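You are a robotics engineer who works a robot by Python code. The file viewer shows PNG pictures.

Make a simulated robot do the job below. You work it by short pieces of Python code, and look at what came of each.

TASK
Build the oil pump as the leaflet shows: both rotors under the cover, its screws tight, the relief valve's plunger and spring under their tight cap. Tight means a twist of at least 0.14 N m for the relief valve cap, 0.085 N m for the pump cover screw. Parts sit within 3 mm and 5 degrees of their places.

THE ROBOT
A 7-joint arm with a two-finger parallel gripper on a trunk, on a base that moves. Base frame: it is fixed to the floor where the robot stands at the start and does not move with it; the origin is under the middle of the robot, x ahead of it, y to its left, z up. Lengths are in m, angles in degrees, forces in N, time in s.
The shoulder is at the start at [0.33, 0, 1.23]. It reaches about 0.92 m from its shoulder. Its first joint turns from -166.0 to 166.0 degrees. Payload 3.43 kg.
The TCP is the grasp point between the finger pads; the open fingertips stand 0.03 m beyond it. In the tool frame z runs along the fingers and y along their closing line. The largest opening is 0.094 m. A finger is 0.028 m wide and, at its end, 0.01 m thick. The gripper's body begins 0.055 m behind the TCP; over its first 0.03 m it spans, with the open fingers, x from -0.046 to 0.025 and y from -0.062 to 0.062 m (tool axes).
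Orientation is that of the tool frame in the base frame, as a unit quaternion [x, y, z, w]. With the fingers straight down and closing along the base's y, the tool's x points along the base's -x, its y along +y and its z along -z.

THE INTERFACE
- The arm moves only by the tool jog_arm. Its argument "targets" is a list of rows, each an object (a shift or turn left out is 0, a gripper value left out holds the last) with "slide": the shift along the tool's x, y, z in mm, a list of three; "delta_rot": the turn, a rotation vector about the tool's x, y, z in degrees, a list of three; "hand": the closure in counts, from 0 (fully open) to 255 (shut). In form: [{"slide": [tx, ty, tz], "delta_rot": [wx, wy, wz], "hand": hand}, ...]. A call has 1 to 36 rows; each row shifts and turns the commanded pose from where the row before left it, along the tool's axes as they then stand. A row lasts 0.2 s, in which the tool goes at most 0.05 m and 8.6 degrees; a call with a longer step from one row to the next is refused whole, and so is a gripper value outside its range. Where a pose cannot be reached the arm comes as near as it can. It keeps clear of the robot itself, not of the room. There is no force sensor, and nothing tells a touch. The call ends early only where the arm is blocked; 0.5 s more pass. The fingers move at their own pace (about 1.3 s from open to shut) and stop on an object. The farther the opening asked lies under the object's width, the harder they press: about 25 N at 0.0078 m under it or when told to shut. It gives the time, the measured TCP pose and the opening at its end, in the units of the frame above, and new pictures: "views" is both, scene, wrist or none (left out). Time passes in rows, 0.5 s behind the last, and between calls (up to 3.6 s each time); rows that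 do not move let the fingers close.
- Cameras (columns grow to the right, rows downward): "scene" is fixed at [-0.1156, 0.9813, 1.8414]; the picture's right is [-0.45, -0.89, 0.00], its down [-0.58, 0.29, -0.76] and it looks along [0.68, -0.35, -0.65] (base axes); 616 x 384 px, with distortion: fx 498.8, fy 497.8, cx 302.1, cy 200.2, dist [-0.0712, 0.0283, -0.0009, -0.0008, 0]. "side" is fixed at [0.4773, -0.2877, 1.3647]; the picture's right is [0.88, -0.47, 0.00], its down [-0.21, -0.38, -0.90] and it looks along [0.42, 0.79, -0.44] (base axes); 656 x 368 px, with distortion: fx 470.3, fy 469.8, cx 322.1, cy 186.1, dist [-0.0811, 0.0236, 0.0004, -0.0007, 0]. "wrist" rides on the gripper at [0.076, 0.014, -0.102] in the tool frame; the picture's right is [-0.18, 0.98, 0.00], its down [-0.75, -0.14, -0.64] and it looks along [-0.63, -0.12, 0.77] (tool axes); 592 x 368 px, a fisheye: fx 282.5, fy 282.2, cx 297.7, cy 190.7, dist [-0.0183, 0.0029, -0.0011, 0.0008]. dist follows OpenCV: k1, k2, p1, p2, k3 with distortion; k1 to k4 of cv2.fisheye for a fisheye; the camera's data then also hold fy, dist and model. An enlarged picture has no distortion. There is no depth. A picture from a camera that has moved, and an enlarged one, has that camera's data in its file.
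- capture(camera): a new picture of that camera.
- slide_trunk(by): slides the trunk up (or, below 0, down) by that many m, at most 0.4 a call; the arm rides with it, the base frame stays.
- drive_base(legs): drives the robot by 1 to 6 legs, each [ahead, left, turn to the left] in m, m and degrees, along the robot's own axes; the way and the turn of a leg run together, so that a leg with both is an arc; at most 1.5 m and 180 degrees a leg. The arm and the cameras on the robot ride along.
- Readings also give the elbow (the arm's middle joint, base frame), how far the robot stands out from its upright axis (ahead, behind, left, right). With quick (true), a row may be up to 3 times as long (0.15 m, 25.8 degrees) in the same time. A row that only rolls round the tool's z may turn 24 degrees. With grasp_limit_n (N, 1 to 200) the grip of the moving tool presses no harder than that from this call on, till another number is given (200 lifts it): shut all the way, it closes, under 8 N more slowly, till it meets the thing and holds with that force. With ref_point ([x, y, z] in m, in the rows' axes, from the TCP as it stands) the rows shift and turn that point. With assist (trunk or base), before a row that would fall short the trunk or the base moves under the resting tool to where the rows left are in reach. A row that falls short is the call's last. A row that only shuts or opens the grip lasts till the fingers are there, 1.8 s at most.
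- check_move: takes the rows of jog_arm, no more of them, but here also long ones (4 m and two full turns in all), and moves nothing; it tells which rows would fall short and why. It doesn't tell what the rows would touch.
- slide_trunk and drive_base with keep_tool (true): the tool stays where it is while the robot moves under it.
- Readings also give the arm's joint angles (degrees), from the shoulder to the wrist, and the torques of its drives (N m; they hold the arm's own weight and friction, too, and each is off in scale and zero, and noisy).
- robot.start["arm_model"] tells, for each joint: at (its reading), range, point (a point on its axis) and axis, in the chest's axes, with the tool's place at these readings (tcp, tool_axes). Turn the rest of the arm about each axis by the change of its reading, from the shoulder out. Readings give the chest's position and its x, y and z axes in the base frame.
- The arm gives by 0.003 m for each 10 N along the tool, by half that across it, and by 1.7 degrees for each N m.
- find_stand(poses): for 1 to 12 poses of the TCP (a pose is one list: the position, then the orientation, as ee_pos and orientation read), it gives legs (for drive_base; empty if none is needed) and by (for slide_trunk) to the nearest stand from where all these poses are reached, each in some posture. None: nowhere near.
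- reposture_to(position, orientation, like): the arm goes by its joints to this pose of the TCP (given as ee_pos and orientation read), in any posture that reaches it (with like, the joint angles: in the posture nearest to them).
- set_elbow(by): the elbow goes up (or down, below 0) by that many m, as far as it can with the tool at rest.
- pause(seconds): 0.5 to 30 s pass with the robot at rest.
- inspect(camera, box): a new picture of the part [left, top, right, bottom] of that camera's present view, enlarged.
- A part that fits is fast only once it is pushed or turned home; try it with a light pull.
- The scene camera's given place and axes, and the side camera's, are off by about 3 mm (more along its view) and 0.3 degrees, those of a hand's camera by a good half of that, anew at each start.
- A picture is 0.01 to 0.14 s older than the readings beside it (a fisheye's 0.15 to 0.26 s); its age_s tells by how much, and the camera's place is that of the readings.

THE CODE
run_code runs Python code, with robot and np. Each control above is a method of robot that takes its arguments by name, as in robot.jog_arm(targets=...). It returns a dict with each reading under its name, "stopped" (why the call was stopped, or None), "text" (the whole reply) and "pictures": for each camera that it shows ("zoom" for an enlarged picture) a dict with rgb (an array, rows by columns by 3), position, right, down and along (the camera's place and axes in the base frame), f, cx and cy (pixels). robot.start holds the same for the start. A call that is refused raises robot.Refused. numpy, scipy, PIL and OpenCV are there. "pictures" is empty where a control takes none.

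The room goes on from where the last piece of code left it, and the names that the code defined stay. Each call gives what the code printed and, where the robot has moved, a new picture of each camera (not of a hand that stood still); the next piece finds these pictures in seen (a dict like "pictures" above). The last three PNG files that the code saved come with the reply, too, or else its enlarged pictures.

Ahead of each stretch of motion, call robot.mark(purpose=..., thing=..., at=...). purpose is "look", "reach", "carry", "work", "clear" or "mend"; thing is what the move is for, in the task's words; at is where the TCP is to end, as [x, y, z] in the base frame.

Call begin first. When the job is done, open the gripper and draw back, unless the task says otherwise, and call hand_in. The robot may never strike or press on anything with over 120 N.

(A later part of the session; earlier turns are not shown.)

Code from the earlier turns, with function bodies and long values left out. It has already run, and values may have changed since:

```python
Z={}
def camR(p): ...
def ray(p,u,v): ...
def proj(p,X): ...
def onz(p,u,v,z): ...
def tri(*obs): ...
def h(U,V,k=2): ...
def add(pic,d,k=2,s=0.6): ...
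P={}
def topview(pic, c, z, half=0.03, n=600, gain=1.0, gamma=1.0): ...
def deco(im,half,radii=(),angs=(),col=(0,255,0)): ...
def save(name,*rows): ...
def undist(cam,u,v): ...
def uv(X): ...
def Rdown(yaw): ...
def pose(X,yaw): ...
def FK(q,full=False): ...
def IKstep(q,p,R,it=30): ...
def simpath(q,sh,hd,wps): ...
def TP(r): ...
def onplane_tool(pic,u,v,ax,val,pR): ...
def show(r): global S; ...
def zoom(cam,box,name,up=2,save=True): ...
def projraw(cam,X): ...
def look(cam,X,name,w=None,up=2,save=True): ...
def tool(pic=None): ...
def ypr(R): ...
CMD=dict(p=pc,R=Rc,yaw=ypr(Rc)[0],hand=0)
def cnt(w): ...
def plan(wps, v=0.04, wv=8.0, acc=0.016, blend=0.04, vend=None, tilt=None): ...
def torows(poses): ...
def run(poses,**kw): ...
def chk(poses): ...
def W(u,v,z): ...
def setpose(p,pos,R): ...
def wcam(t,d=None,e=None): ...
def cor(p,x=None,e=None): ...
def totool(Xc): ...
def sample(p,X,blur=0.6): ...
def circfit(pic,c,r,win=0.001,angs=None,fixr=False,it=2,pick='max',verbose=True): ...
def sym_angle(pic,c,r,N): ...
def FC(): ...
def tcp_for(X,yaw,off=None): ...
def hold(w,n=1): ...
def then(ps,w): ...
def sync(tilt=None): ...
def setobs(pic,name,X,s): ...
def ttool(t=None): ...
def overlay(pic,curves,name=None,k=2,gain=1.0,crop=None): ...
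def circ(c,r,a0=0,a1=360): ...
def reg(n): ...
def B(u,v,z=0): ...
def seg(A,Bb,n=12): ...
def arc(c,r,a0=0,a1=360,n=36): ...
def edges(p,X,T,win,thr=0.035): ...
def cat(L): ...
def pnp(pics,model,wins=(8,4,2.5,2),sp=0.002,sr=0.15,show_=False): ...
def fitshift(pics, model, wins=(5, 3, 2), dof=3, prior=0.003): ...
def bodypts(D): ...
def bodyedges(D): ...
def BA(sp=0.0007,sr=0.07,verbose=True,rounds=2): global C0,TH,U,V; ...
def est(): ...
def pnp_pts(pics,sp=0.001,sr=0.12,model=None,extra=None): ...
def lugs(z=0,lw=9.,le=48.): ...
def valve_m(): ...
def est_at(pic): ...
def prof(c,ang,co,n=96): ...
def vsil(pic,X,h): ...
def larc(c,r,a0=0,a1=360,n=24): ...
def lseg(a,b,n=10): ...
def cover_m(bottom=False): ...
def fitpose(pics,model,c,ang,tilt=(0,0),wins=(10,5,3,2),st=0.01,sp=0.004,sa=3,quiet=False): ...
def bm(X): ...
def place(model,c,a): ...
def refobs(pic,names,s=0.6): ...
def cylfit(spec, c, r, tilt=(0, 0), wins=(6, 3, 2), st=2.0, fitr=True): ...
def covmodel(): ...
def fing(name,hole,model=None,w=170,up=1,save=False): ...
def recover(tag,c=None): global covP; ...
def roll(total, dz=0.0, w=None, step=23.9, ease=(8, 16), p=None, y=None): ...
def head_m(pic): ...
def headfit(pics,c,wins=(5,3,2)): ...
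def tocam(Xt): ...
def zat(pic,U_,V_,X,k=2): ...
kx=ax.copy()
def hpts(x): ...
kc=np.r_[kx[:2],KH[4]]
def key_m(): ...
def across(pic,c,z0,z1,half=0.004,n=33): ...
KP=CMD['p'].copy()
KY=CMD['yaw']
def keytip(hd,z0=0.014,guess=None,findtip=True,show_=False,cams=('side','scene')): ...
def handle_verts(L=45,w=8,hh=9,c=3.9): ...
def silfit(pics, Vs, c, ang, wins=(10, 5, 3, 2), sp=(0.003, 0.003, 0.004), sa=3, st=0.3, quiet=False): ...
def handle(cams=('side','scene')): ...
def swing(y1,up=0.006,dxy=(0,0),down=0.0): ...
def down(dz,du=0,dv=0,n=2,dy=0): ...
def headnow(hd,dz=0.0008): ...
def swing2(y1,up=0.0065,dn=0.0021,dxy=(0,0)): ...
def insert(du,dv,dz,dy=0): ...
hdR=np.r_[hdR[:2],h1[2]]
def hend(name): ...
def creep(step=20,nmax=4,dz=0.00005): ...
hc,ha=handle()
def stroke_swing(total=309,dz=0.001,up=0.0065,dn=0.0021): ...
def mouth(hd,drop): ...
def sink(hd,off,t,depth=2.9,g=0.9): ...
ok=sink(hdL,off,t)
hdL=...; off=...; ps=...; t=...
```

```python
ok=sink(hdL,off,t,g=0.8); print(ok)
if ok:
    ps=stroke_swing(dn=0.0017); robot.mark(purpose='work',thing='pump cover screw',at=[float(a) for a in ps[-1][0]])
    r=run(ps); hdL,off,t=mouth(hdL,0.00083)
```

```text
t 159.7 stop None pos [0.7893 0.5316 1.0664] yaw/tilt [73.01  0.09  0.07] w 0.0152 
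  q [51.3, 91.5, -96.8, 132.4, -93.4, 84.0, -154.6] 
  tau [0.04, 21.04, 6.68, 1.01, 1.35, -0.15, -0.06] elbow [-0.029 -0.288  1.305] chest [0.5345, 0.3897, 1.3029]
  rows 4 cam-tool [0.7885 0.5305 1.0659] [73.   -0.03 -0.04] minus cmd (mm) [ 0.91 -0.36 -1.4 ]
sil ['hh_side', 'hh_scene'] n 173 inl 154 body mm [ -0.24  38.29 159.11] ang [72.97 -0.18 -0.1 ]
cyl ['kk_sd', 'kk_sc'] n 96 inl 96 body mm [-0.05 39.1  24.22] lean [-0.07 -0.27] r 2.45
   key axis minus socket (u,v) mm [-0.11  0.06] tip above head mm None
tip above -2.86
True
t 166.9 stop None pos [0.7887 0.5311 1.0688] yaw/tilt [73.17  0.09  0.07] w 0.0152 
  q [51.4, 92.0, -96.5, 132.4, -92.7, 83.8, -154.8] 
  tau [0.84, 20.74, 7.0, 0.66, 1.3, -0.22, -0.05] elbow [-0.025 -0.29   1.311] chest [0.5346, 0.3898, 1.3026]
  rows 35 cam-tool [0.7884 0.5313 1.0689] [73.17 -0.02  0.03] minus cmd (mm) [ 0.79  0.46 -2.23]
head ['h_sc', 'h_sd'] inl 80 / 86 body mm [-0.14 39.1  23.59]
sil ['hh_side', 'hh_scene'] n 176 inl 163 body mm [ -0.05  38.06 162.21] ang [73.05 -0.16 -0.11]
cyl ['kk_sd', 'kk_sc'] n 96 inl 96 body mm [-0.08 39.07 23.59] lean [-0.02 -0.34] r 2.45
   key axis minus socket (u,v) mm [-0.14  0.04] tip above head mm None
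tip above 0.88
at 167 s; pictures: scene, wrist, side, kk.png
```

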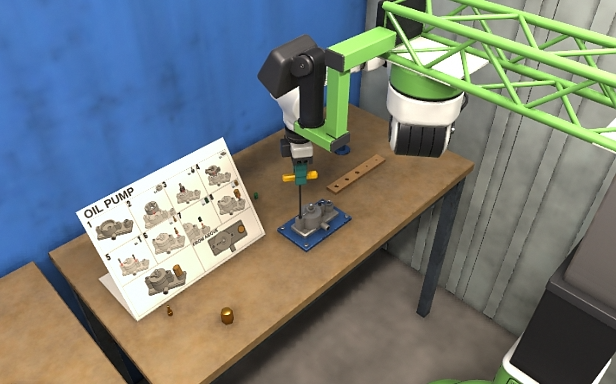

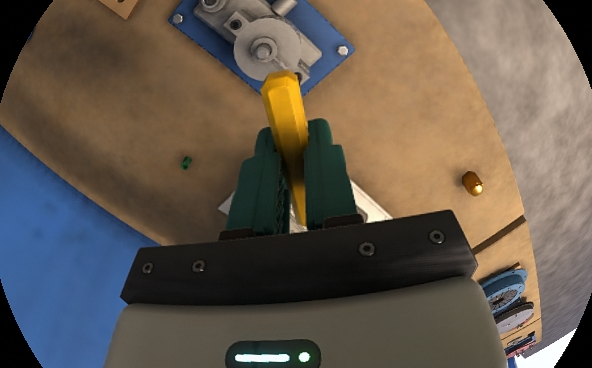

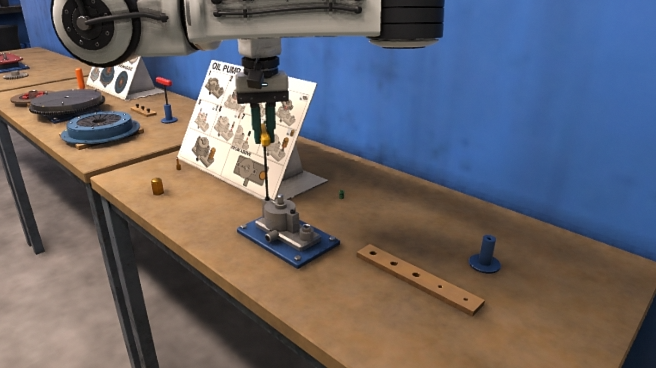

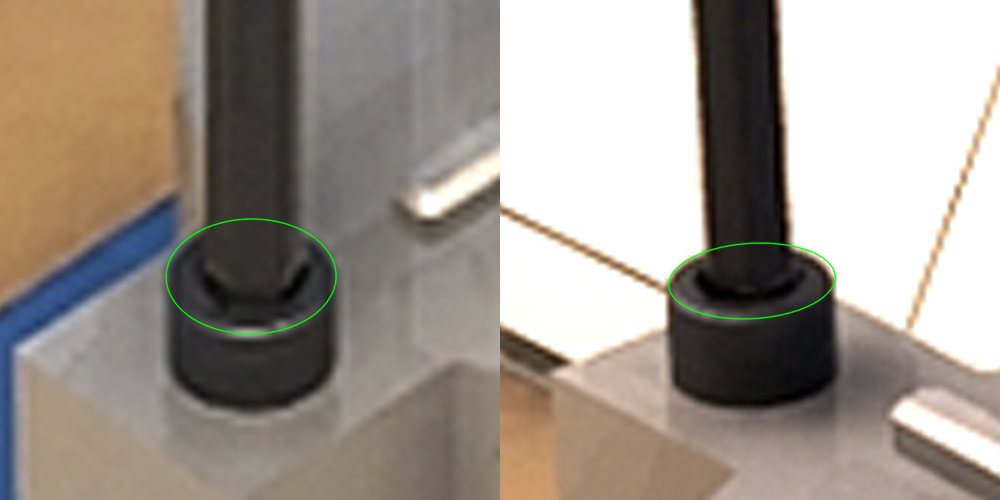

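```python
ok=sink(hdL,off,t,g=0.8,depth=3.1); print(ok)
if ok:
    im,m=hend('he0')
    r=run(roll(238,dz=0.0008),grasp_limit_n=7)
    im,m=hend('he1'); print(handle()); h1=headnow(hdL,0.0006); chk(roll(85))
```

```text
t 168.1 stop None pos [0.789  0.5313 1.0667] yaw/tilt [73.01  0.09  0.07] w 0.0152 
  q [51.4, 91.7, -97.0, 132.2, -93.3, 83.6, -154.8] 
  tau [0.61, 20.67, 6.88, 1.08, 1.32, -0.16, -0.1] elbow [-0.027 -0.286  1.31 ] chest [0.5345, 0.3898, 1.3026]
  rows 4 cam-tool [0.7883 0.5304 1.0651] [72.96 -0.05  0.2 ] minus cmd (mm) [ 0.66 -0.6  -1.95]
sil ['hh_side', 'hh_scene'] n 177 inl 158 body mm [  0.22  38.09 158.5 ] ang [73.07 -0.25 -0.1 ]
cyl ['kk_sd', 'kk_sc'] n 96 inl 96 body mm [ 0.18 39.07 23.59] lean [ 0.04 -0.33] r 2.46
   key axis minus socket (u,v) mm [0.12 0.03] tip above head mm None
tip above -2.84
True
  handle in wrist zoom: top 81 edges [[208.6, 397.5], [192.5, 406.7], [206.4, 417.8]]
t 170.9 stop None pos [0.7888 0.5314 1.0657] yaw/tilt [-164.71   -0.21   -0.14] w 0.0158 
  q [52.4, 81.7, -91.1, 132.3, -96.7, 94.7, 81.7] 
  tau [1.1, 20.54, 7.7, 1.28, 1.51, -0.07, 0.06] elbow [-0.033 -0.291  1.247] chest [0.5347, 0.3884, 1.3018]
  rows 12 cam-tool [0.7898 0.5312 1.0645] [-164.64   -0.28   -0.14] minus cmd (mm) [ 2.08  0.22 -1.76]
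  handle in wrist zoom: top 81 edges [[207.8, 384.5], [190.2, 398.6], [204.1, 408.4]]
sil ['hh_side', 'hh_scene'] n 176 inl 162 body mm [  0.69  38.52 157.7 ] ang [-164.19   -0.31    0.03]
(array([0.7897, 0.531 , 1.0485]), array([-164.1937,   -0.3064,    0.0268]))
head ['h_sc', 'h_sd'] inl 77 / 86 body mm [-0.15 39.12 23.  ]
6 every row is in reach
at 171 s; pictures: scene, wrist, side, kk.png
```

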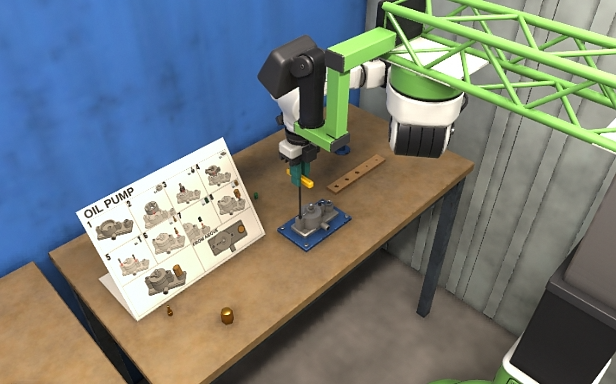

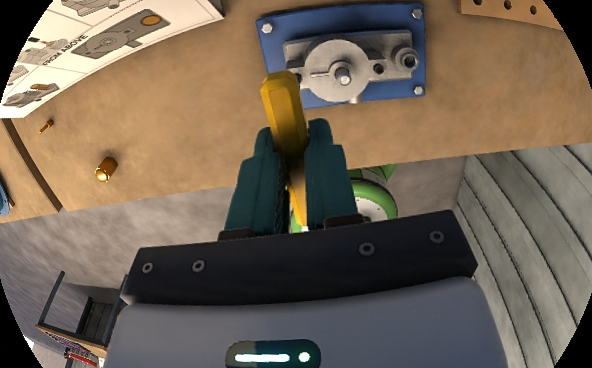

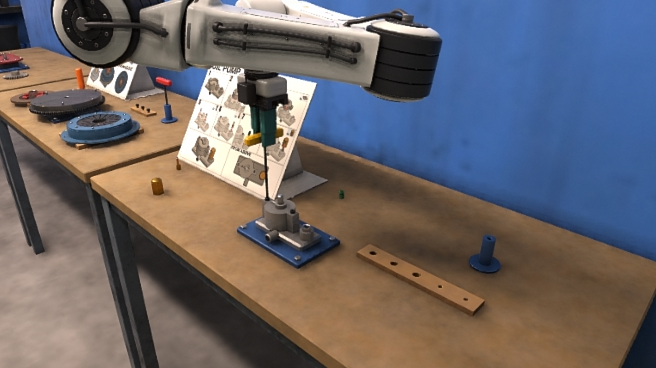

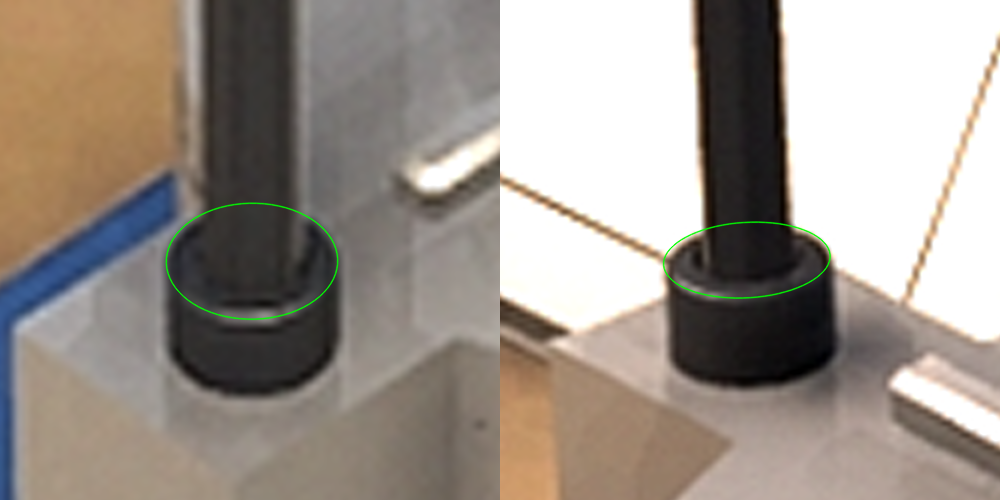

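```python
r=creep(12,3,dz=0.00003)
print(CMD['yaw']); print(handle()); h1=headnow(hdL,0.0006); save('he',[Z['he0']['rgb'],Z['he2']['rgb']])
```

```text
t 171.6 stop None pos [0.7888 0.5318 1.0658] yaw/tilt [-176.33   -0.11   -0.12] w 0.0158 
  q [52.4, 80.2, -90.5, 132.4, -97.6, 96.2, 93.1] 
  tau [1.55, 20.2, 7.48, 1.61, 1.26, -0.2, 0.36] elbow [-0.034 -0.288  1.238] chest [0.5342, 0.3903, 1.3012]
  rows 2 cam-tool [0.7906 0.5313 1.065 ] [-176.21   -0.06   -0.01] minus cmd (mm) [ 2.97  0.29 -1.27]
  handle in wrist zoom: top 83 edges [[203.6, 382.4], [187.3, 395.7], [202.3, 407.7]]
t 172.6 stop None pos [0.7886 0.5318 1.0658] yaw/tilt [171.28  -0.01  -0.11] w 0.0161 
  q [52.5, 79.5, -90.2, 132.5, -97.9, 96.8, 105.5] 
  tau [1.23, 19.92, 6.95, 1.25, 1.26, -0.22, 0.34] elbow [-0.036 -0.289  1.235] chest [0.5341, 0.3902, 1.3013]
  rows 2 cam-tool [0.7895 0.5307 1.0649] [171.28  -0.02  -0.13] minus cmd (mm) [ 1.83 -0.27 -1.36]
  handle in wrist zoom: top 85 edges [[195.6, 373.1], [178.4, 386.2], [193.7, 399.7]]
-189.00000000000006
sil ['hh_side', 'hh_scene'] n 184 inl 177 body mm [  0.55  38.75 157.68] ang [-186.89   -0.22   -0.05]
(array([0.7895, 0.5311, 1.0485]), array([-186.8866,   -0.2217,   -0.0484]))
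head ['h_sc', 'h_sd'] inl 77 / 86 body mm [-0.15 39.12 22.99]
at 173 s; pictures: scene, wrist, side, kk.png, he.png
```

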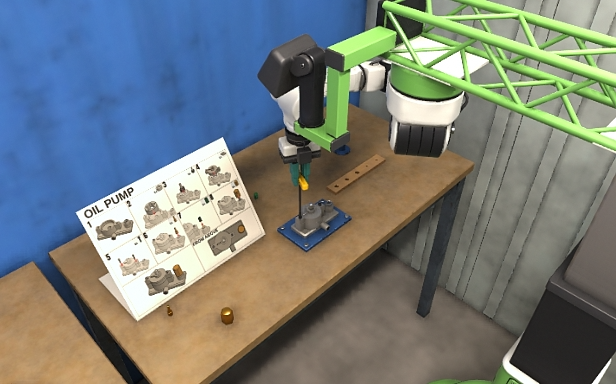

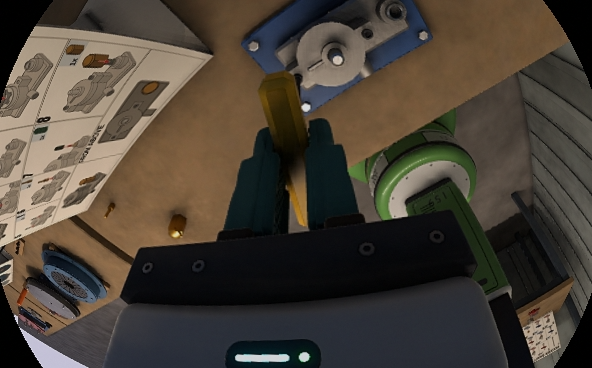

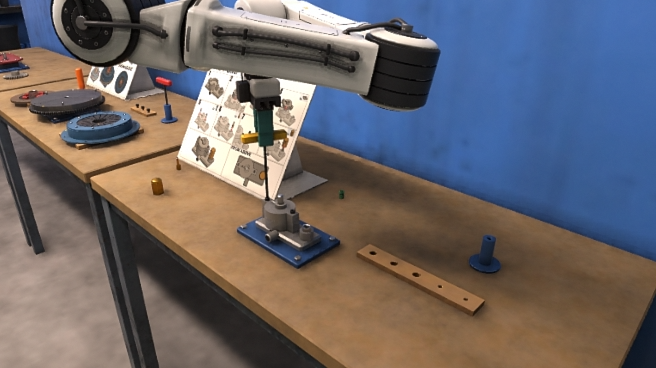

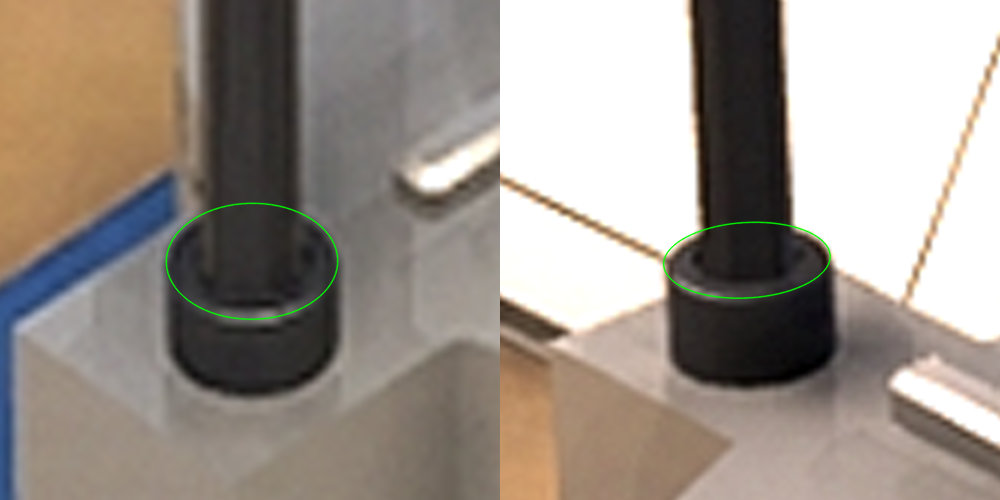

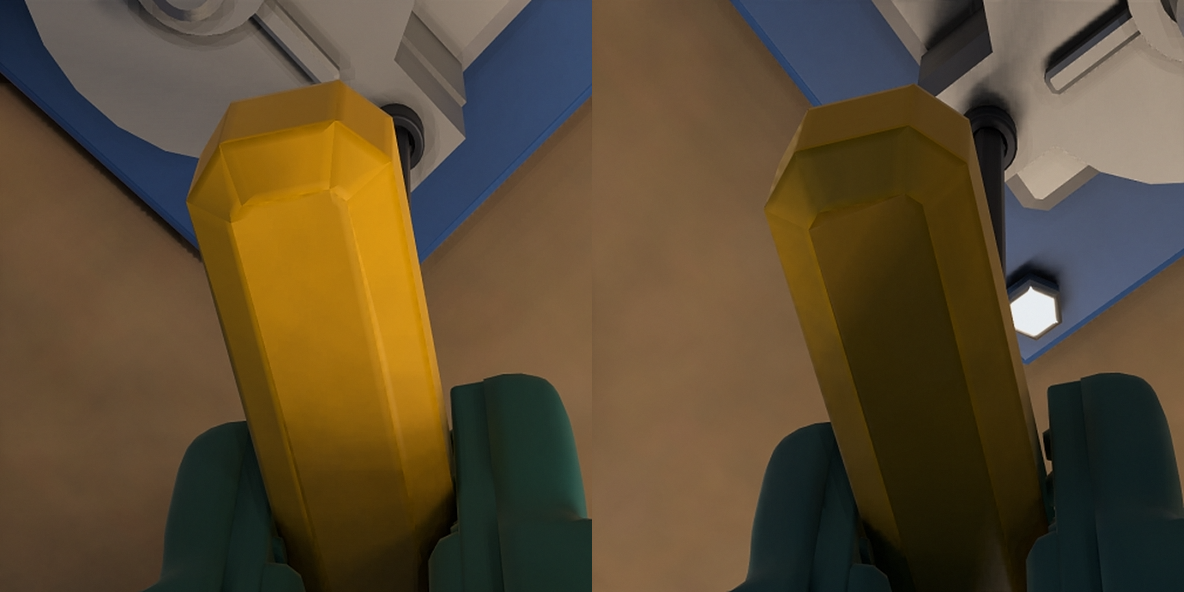

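```python
hdR=np.r_[hdR[:2],B(0,0,22.9)[2]]
look('wrist',hdR,'r_w',w=60,save=False); look('scene',hdR,'r_sc',save=False); look('side',hdR,'r_sd',save=False)
save('kk',[overlay(n,[circ(hdR,0.0048)],k=k,gain=2.2,crop=(hdR,220)) for n,k in(('r_sc',8),('r_sd',6),('r_w',3))])
```

```text
at 173 s; pictures: kk.png
```

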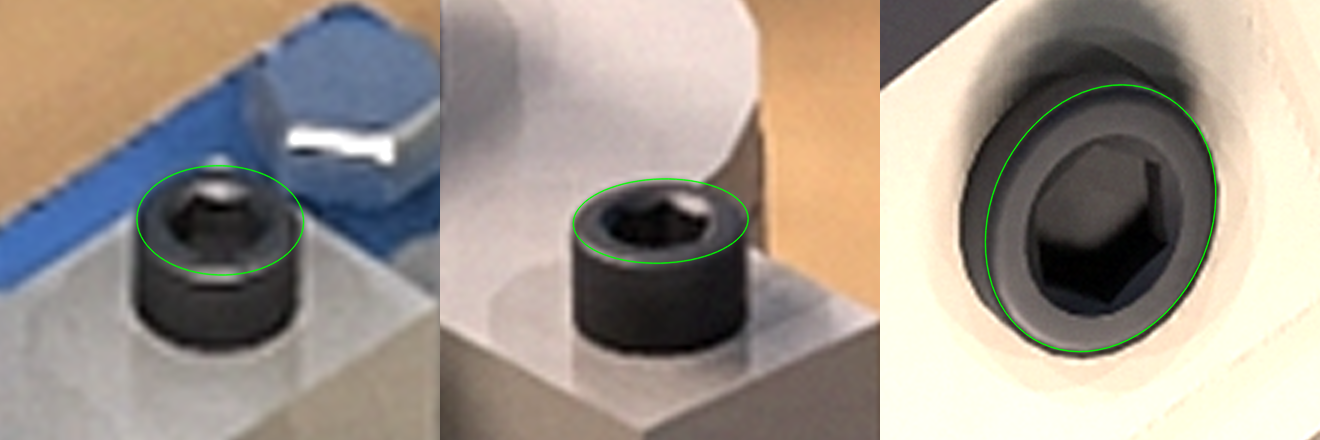

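```python
im=topview('r_w',hdR,hdR[2]-0.0002,half=0.007,n=700,gain=3.0)
save('tv',im)
```

```text
at 173 s; pictures: tv.png
```

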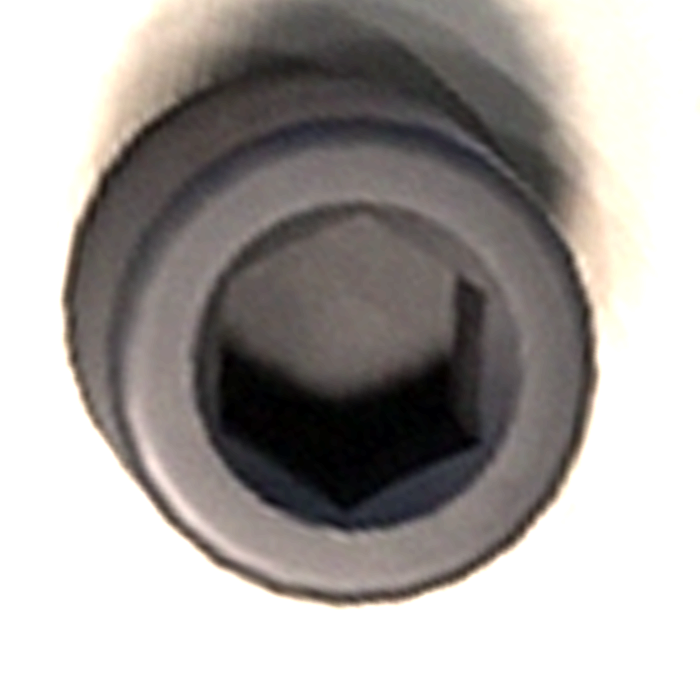

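```python
look('scene',kx,'k_sc',save=False); look('side',kx,'k_sd',save=False)
save('kk',[overlay(n,[circ(kx,0.0035),circ(kx,0.008)],k=k,gain=1.8,crop=(kx,300)) for n,k in(('k_sc',8),('k_sd',4))])
p=CMD['p'].copy(); y=CMD['yaw']; print(p,y)
pre=[(p,y+4,None),(p+[0,0,0.0005],y+8,None),(p+[0,0,0.003],y+9,None),(p+[0,0,0.009],y+10,None)]
keep=dict(CMD); CMD.update(p=pre[-1][0],yaw=pre[-1][1])
tgt=np.r_[KP[:2],1.061]
ps=pre+plan([(np.r_[p[:2],1.118],y+25,None),(np.r_[KP[:2],1.112],KY-2,None),(tgt,KY,None)],v=0.045,wv=8.5,blend=[0.025,0.035])
CMD.update(keep)
for X,yy,w in ps: print(np.round(bm(X)-[0,0,bm(p)[2]-19.9],1),round(yy))
chk(ps)
```

```text
[0.7877 0.531  1.0662] -189.00000000000006
[-1.3 39.1 19.9] -185
[-1.3 39.1 20.4] -181
[-1.3 39.1 22.9] -180
[-1.3 39.1 28.9] -179
[-1.3 39.1 37.1] -176
[-1.3 39.1 53.5] -170
[ 3.6 29.5 70.1] -162
[20.5 -4.1 71. ] -154
[ 38.5 -39.9  70.5] -146
[ 56.5 -75.7  70. ] -138
[  74.5 -111.5   69.4] -130
[  92.5 -147.3   68.9] -122
[ 110.5 -183.1   68.3] -114
[ 128.6 -218.8   67.8] -106
[ 146.6 -254.6   67.3] -98
[ 164.6 -290.4   66.7] -90
[ 182.6 -326.2   66.2] -82
[ 197.6 -356.1   50.6] -74
[ 199.4 -359.6   25.3] -73
[ 199.4 -359.6   14.7] -72
20 every row is in reach
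at 173 s; pictures: scene, wrist, side, kk.png
```

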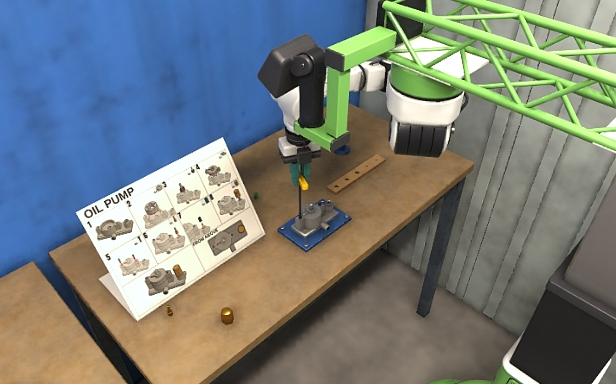

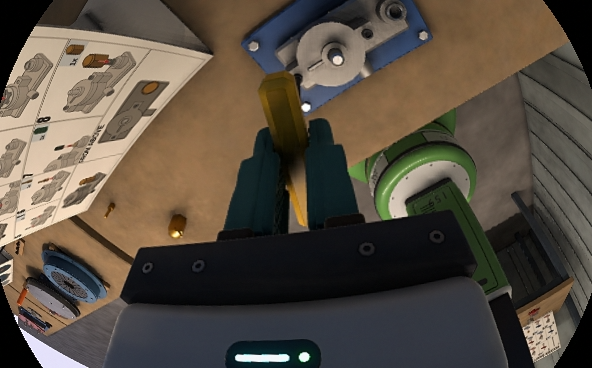

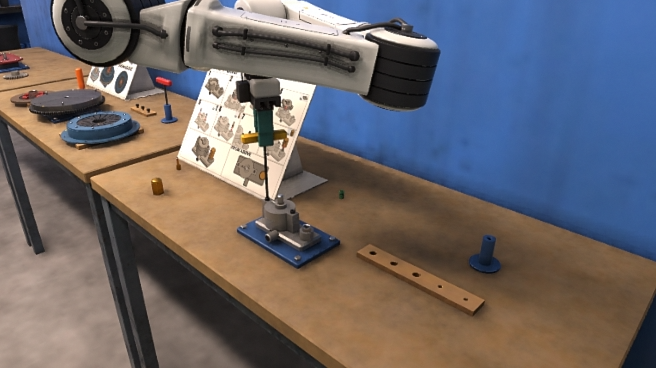

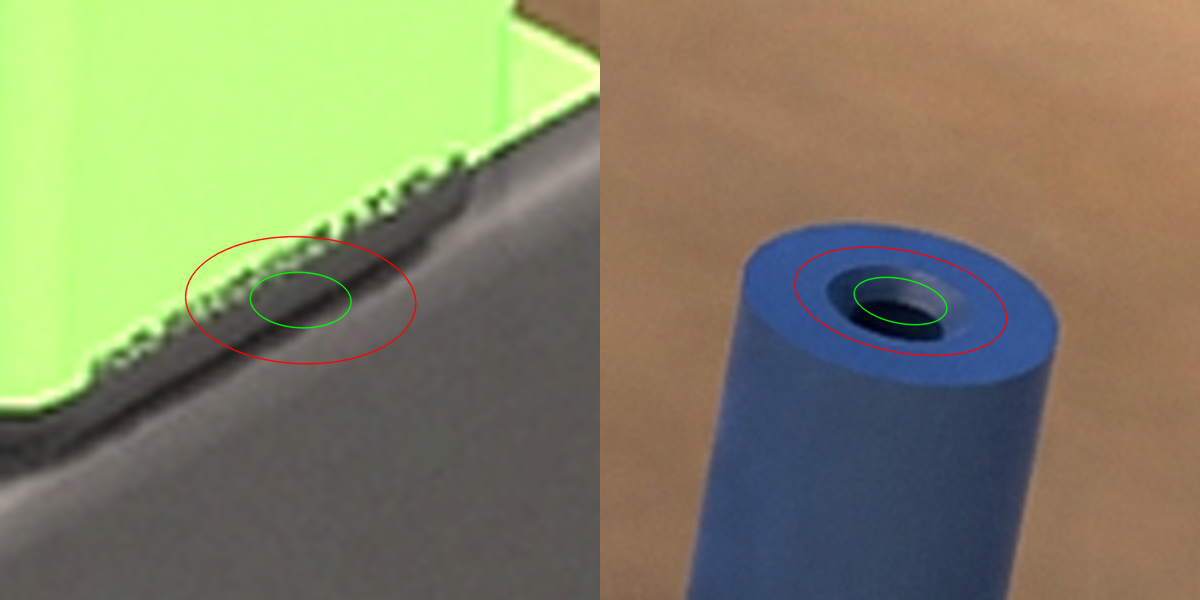

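```python
keep=dict(CMD); CMD.update(p=pre[-1][0],yaw=pre[-1][1])
tgt=np.r_[KP[:2],1.062]
ps=pre+plan([(np.r_[p[:2],1.110],y+22,None),(np.r_[KP[:2],1.100],KY-2,None),(tgt,KY,None)],v=0.045,wv=8.5,blend=[0.02,0.035],vend=0.007)
CMD.update(keep)
print([np.round(bm(X)-[0,0,bm(p)[2]-19.9]).tolist() for X,yy,w in ps])
robot.mark(purpose='carry',thing='hex key back to its holder',at=[float(a) for a in KP])
r=run(ps,grasp_limit_n=200)
look('side',kx+[0,0,0.015],'k_sd',save=False); look('wrist',kx+[0,0,0.01],'k_w',save=False)
save('kk',[overlay(n,[circ(kx,0.0035),circ(kx,0.0117)],k=k,gain=1.8,crop=(kx,300)) for n,k in(('k_sd',4),('k_w',3))])
```

```text
[[-1.0, 39.0, 20.0], [-1.0, 39.0, 20.0], [-1.0, 39.0, 23.0], [-1.0, 39.0, 29.0], [-1.0, 39.0, 37.0], [-1.0, 39.0, 54.0], [9.0, 19.0, 63.0], [26.0, -15.0, 62.0], [44.0, -50.0, 61.0], [61.0, -85.0, 61.0], [78.0, -119.0, 60.0], [96.0, -154.0, 59.0], [113.0, -188.0, 58.0], [131.0, -223.0, 57.0], [148.0, -258.0, 56.0], [166.0, -292.0, 55.0], [183.0, -327.0, 55.0], [197.0, -354.0, 43.0], [199.0, -360.0, 22.0], [199.0, -360.0, 16.0]]
t 177.3 stop None pos [1.1022 0.2147 1.058 ] yaw/tilt [-72.18   0.07   0.09] w 0.0149 
  q [70.3, 84.9, -87.7, 65.6, -95.6, 90.0, -95.4] 
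  tau [0.58, 31.57, 7.56, 1.64, 1.42, -0.17, -0.04] elbow [-0.129 -0.355  1.268] chest [0.5351, 0.3891, 1.2999]
  rows 20 cam-tool [1.1038 0.2146 1.0594] [-72.12   0.06  -0.03] minus cmd (mm) [ 3.73  2.49 -2.56]
at 177 s; pictures: scene, wrist, side, kk.png
```

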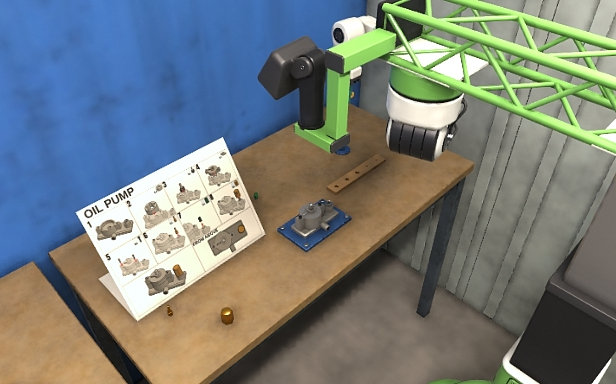

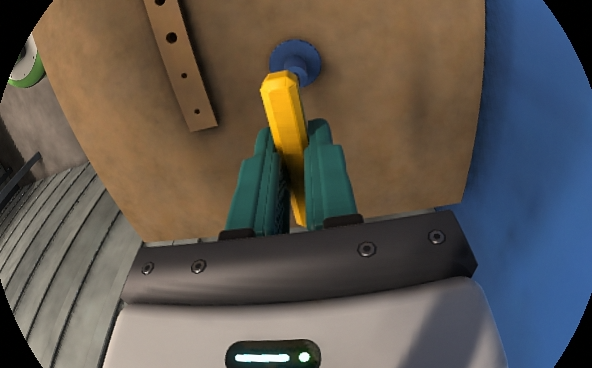

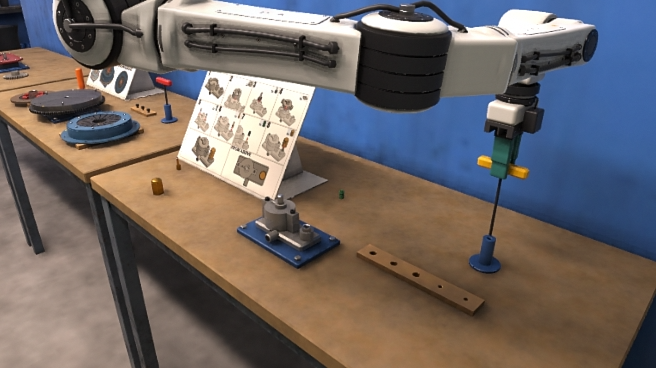

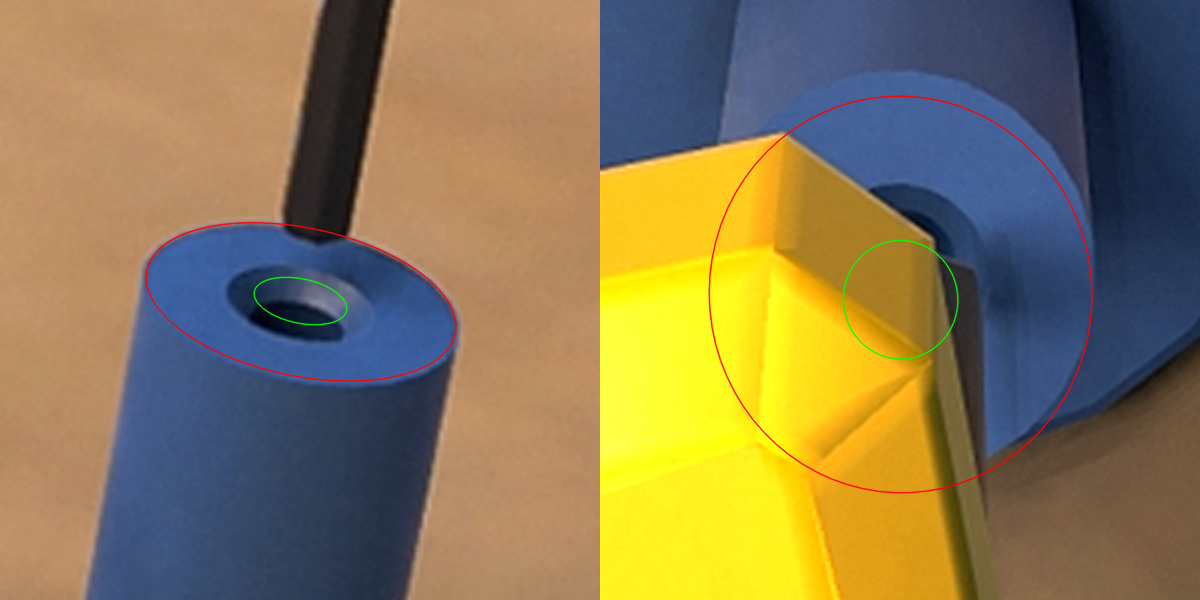

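```python
p=CMD['p'].copy(); y=CMD['yaw']; d=np.array([-0.0016,-0.0011,0])
r=run([(p+d*0.8-[0,0,0.001],y,None),(p+d-[0,0,0.004],y,None),(p+d-[0,0,0.008],y,None),(p+d-[0,0,0.014],y,None)])
look('side',kx+[0,0,0.015],'k_sd',save=False); look('wrist',kx+[0,0,0.01],'k_w',save=False)
save('kk',[overlay(n,[circ(kx,0.0035),circ(kx,0.0117)],k=k,gain=1.8,crop=(kx,300)) for n,k in(('k_sd',4),('k_w',3))])
print(handle(('side',)))
```

```text
t 178.5 stop None pos [1.0986 0.2122 1.0452] yaw/tilt [-72.18   0.07   0.09] w 0.0149 
  q [70.8, 83.9, -88.4, 66.0, -96.1, 89.0, -95.5] 
  tau [0.05, 30.81, 7.64, 1.44, 1.34, -0.33, -0.11] elbow [-0.131 -0.357  1.26 ] chest [0.5351, 0.3891, 1.2999]
  rows 4 cam-tool [1.1003 0.2126 1.0462] [-72.1    0.08  -0.02] minus cmd (mm) [ 1.77  1.55 -1.8 ]
sil ['hh_side'] n 149 inl 147 body mm [ 199.33 -360.26  138.51] ang [-71.54   0.27  -0.  ]
(array([1.1003, 0.2115, 1.0293]), array([-71.5444,   0.2744,  -0.004 ]))
at 179 s; pictures: scene, wrist, side, kk.png
```

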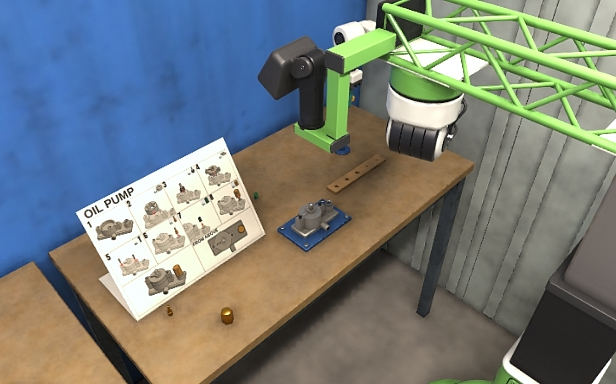

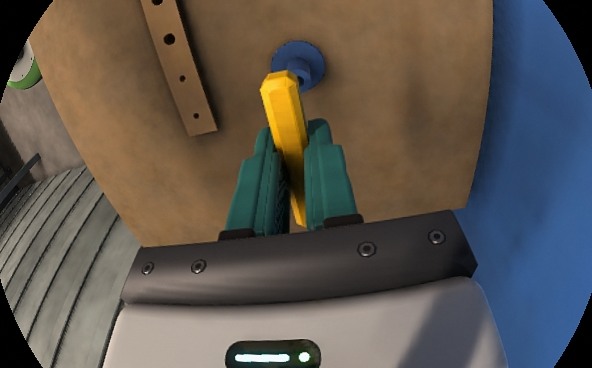

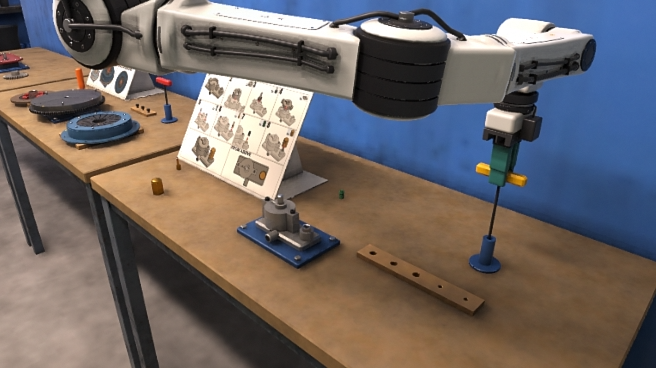

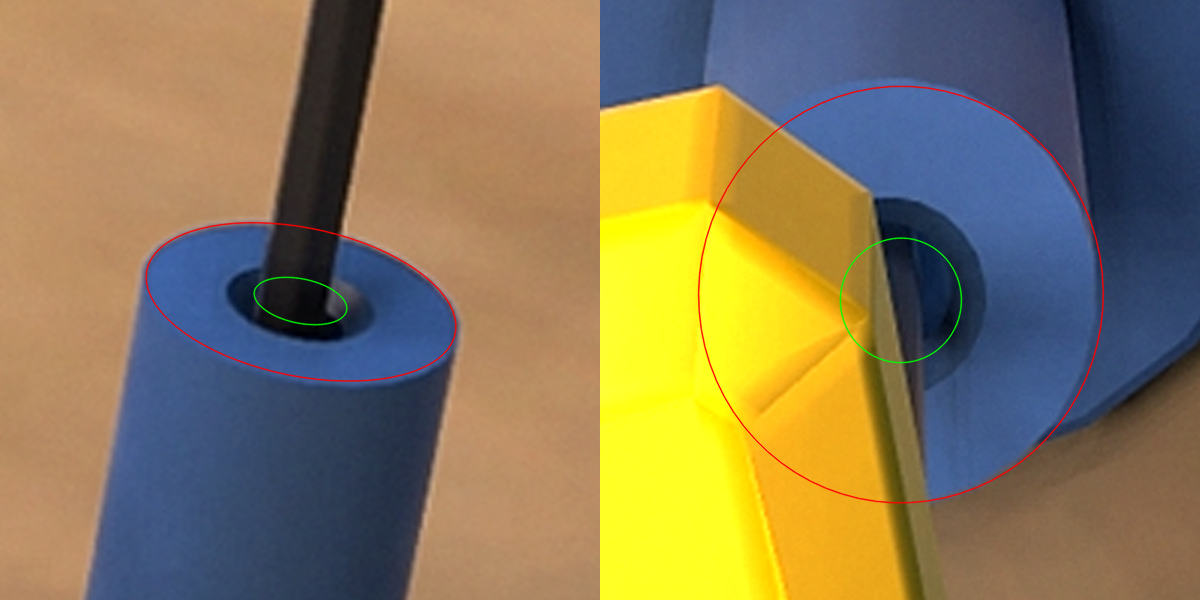

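```python
p=CMD['p'].copy(); y=CMD['yaw']; d=np.array([0.0007,0,0])
r=run([(p+d-[0,0,z/1000],y,None) for z in (6,16,28,38,43,45.8)])
print(handle(('side',)), kc)
capX=np.array([0.609,0.817,0.857]); plX=np.array(P['plTop'])-[0,0,0.017]; spX=np.array(P['spring'])-[0,0,0.01]; vX=B(0,-78,2)
for nm,X in (('pl',plX),('sp',spX),('cap',capX),('v',vX)):
    for cam,s in (('scene','sc'),('side','sd')): look(cam,X,nm+'_'+s,save=False)
save('a1',[overlay(nm+'_sc',[],k=4,gain=1.5,crop=(X,220)) for nm,X in (('pl',plX),('sp',spX),('cap',capX))],[overlay(nm+'_sd',[],k=4,gain=1.5,crop=(X,220)) for nm,X in (('pl',plX),('sp',spX),('cap',capX))])
save('a2',[overlay('v_sc',[],k=6,gain=1.5,crop=(vX,330)),overlay('v_sd',[],k=4,gain=1.5,crop=(vX,330))])
```

```text
t 180.1 stop None pos [1.0994 0.213  1.0001] yaw/tilt [-72.18   0.07   0.09] w 0.0149 
  q [70.3, 80.4, -90.7, 64.1, -98.2, 85.3, -96.4] 
  tau [0.82, 31.19, 7.72, 1.28, 1.34, -0.27, -0.05] elbow [-0.129 -0.354  1.238] chest [0.5351, 0.3891, 1.2999]
  rows 6 cam-tool [1.1005 0.2125 0.9996] [-72.13   0.11  -0.06] minus cmd (mm) [ 1.35  1.47 -2.63]
sil ['hh_side'] n 148 inl 139 body mm [ 195.08 -362.56   94.7 ] ang [-72.32  -0.08  -0.03]
(array([1.0969, 0.208 , 0.9855]), array([-72.3228,  -0.0816,  -0.0281])) [1.1014 0.2116 0.9825]
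at 180 s; pictures: scene, wrist, side, a1.png, a2.png
```

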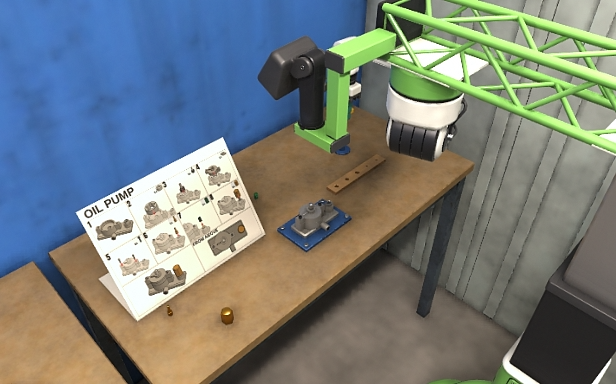

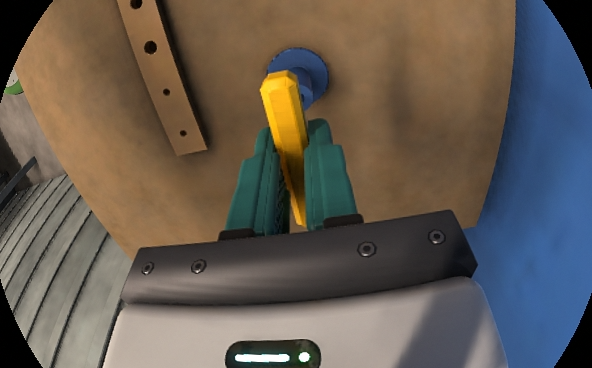

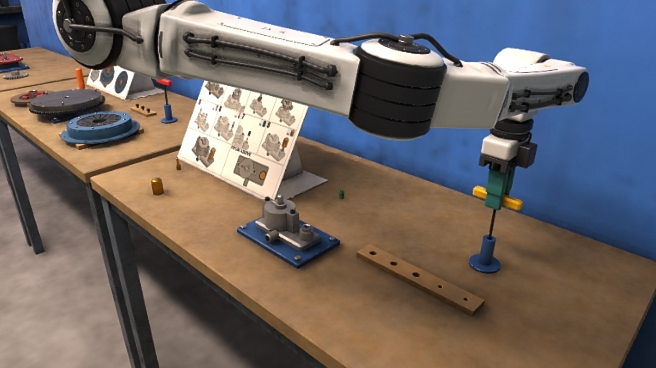

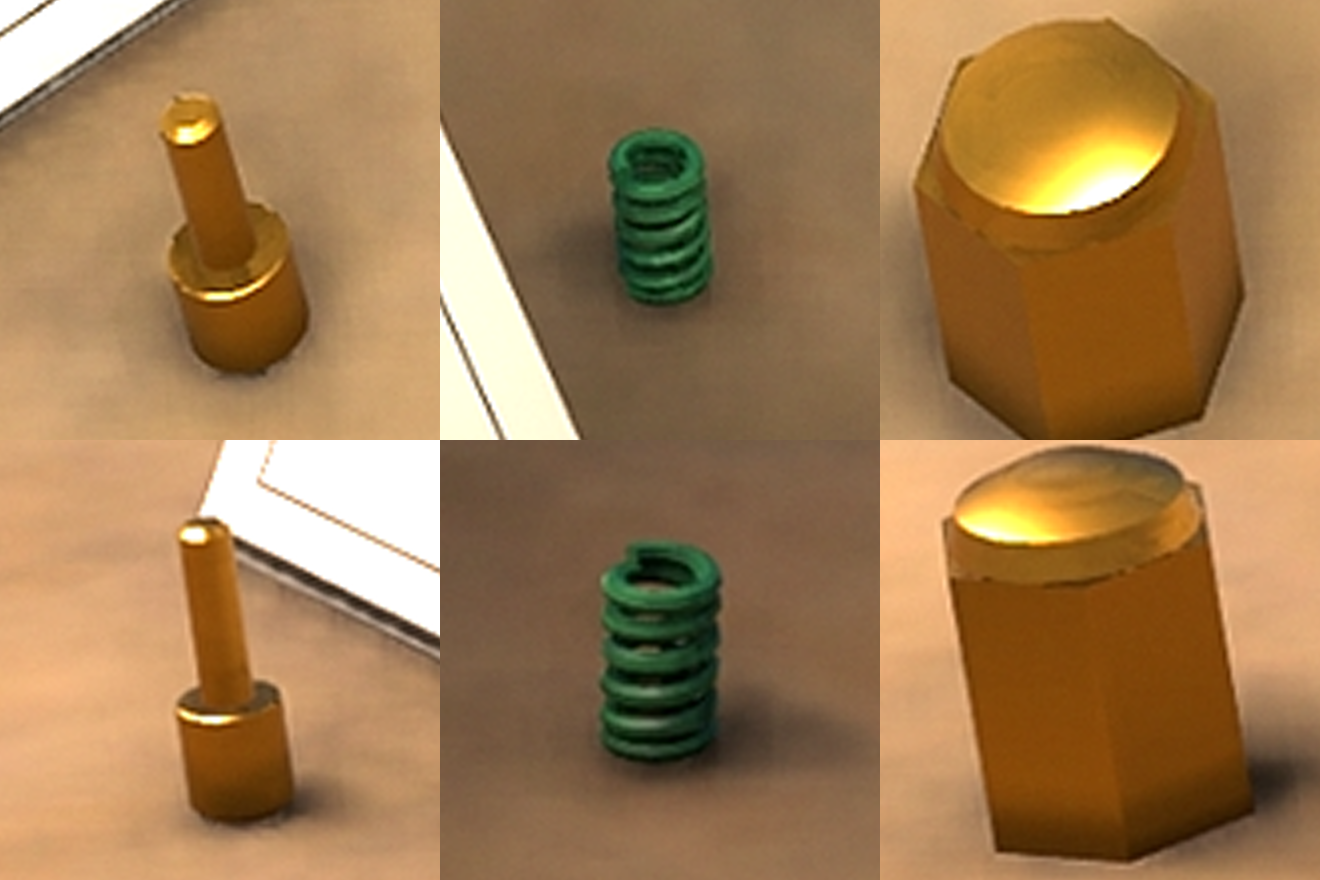

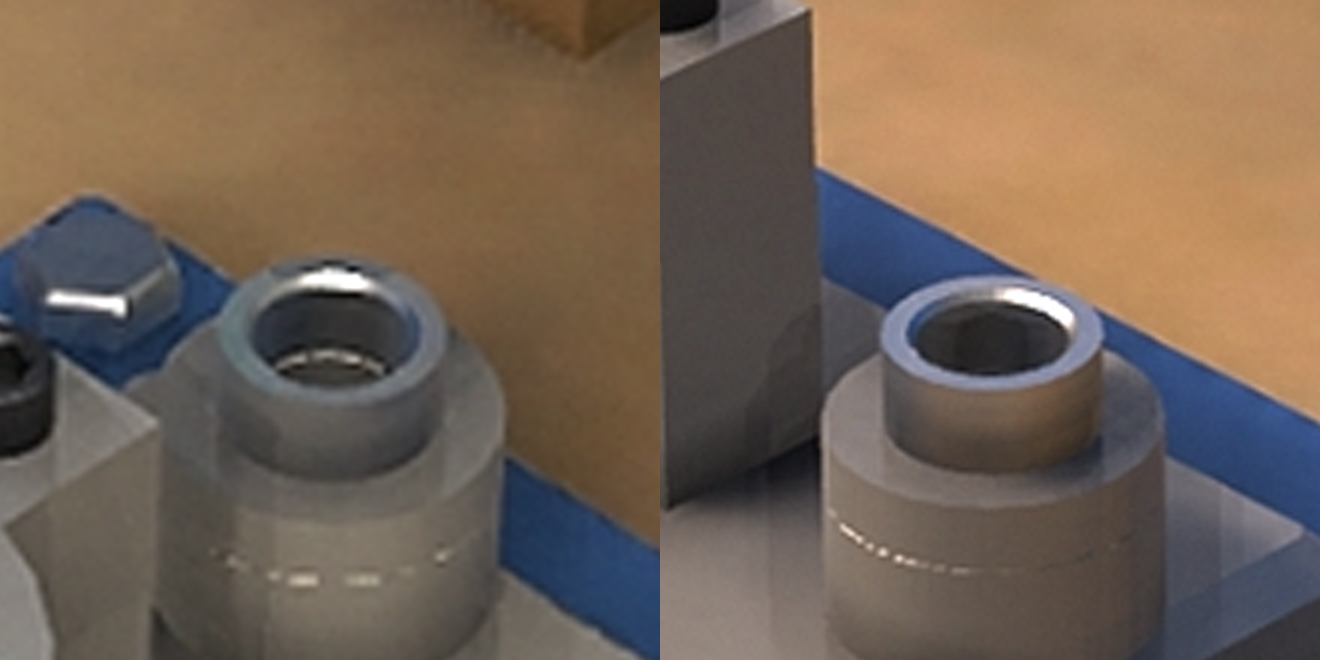

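```python
def lathe(prof,n=48):
    a=np.linspace(0,2*np.pi,n,endpoint=False)
    return np.vstack([np.c_[r*np.cos(a),r*np.sin(a),np.full(n,z)] for r,z in prof])
zoom('scene',[150,195,262,265],'lf1',up=2)
```

```text
at 180 s; pictures: lf1.png
```

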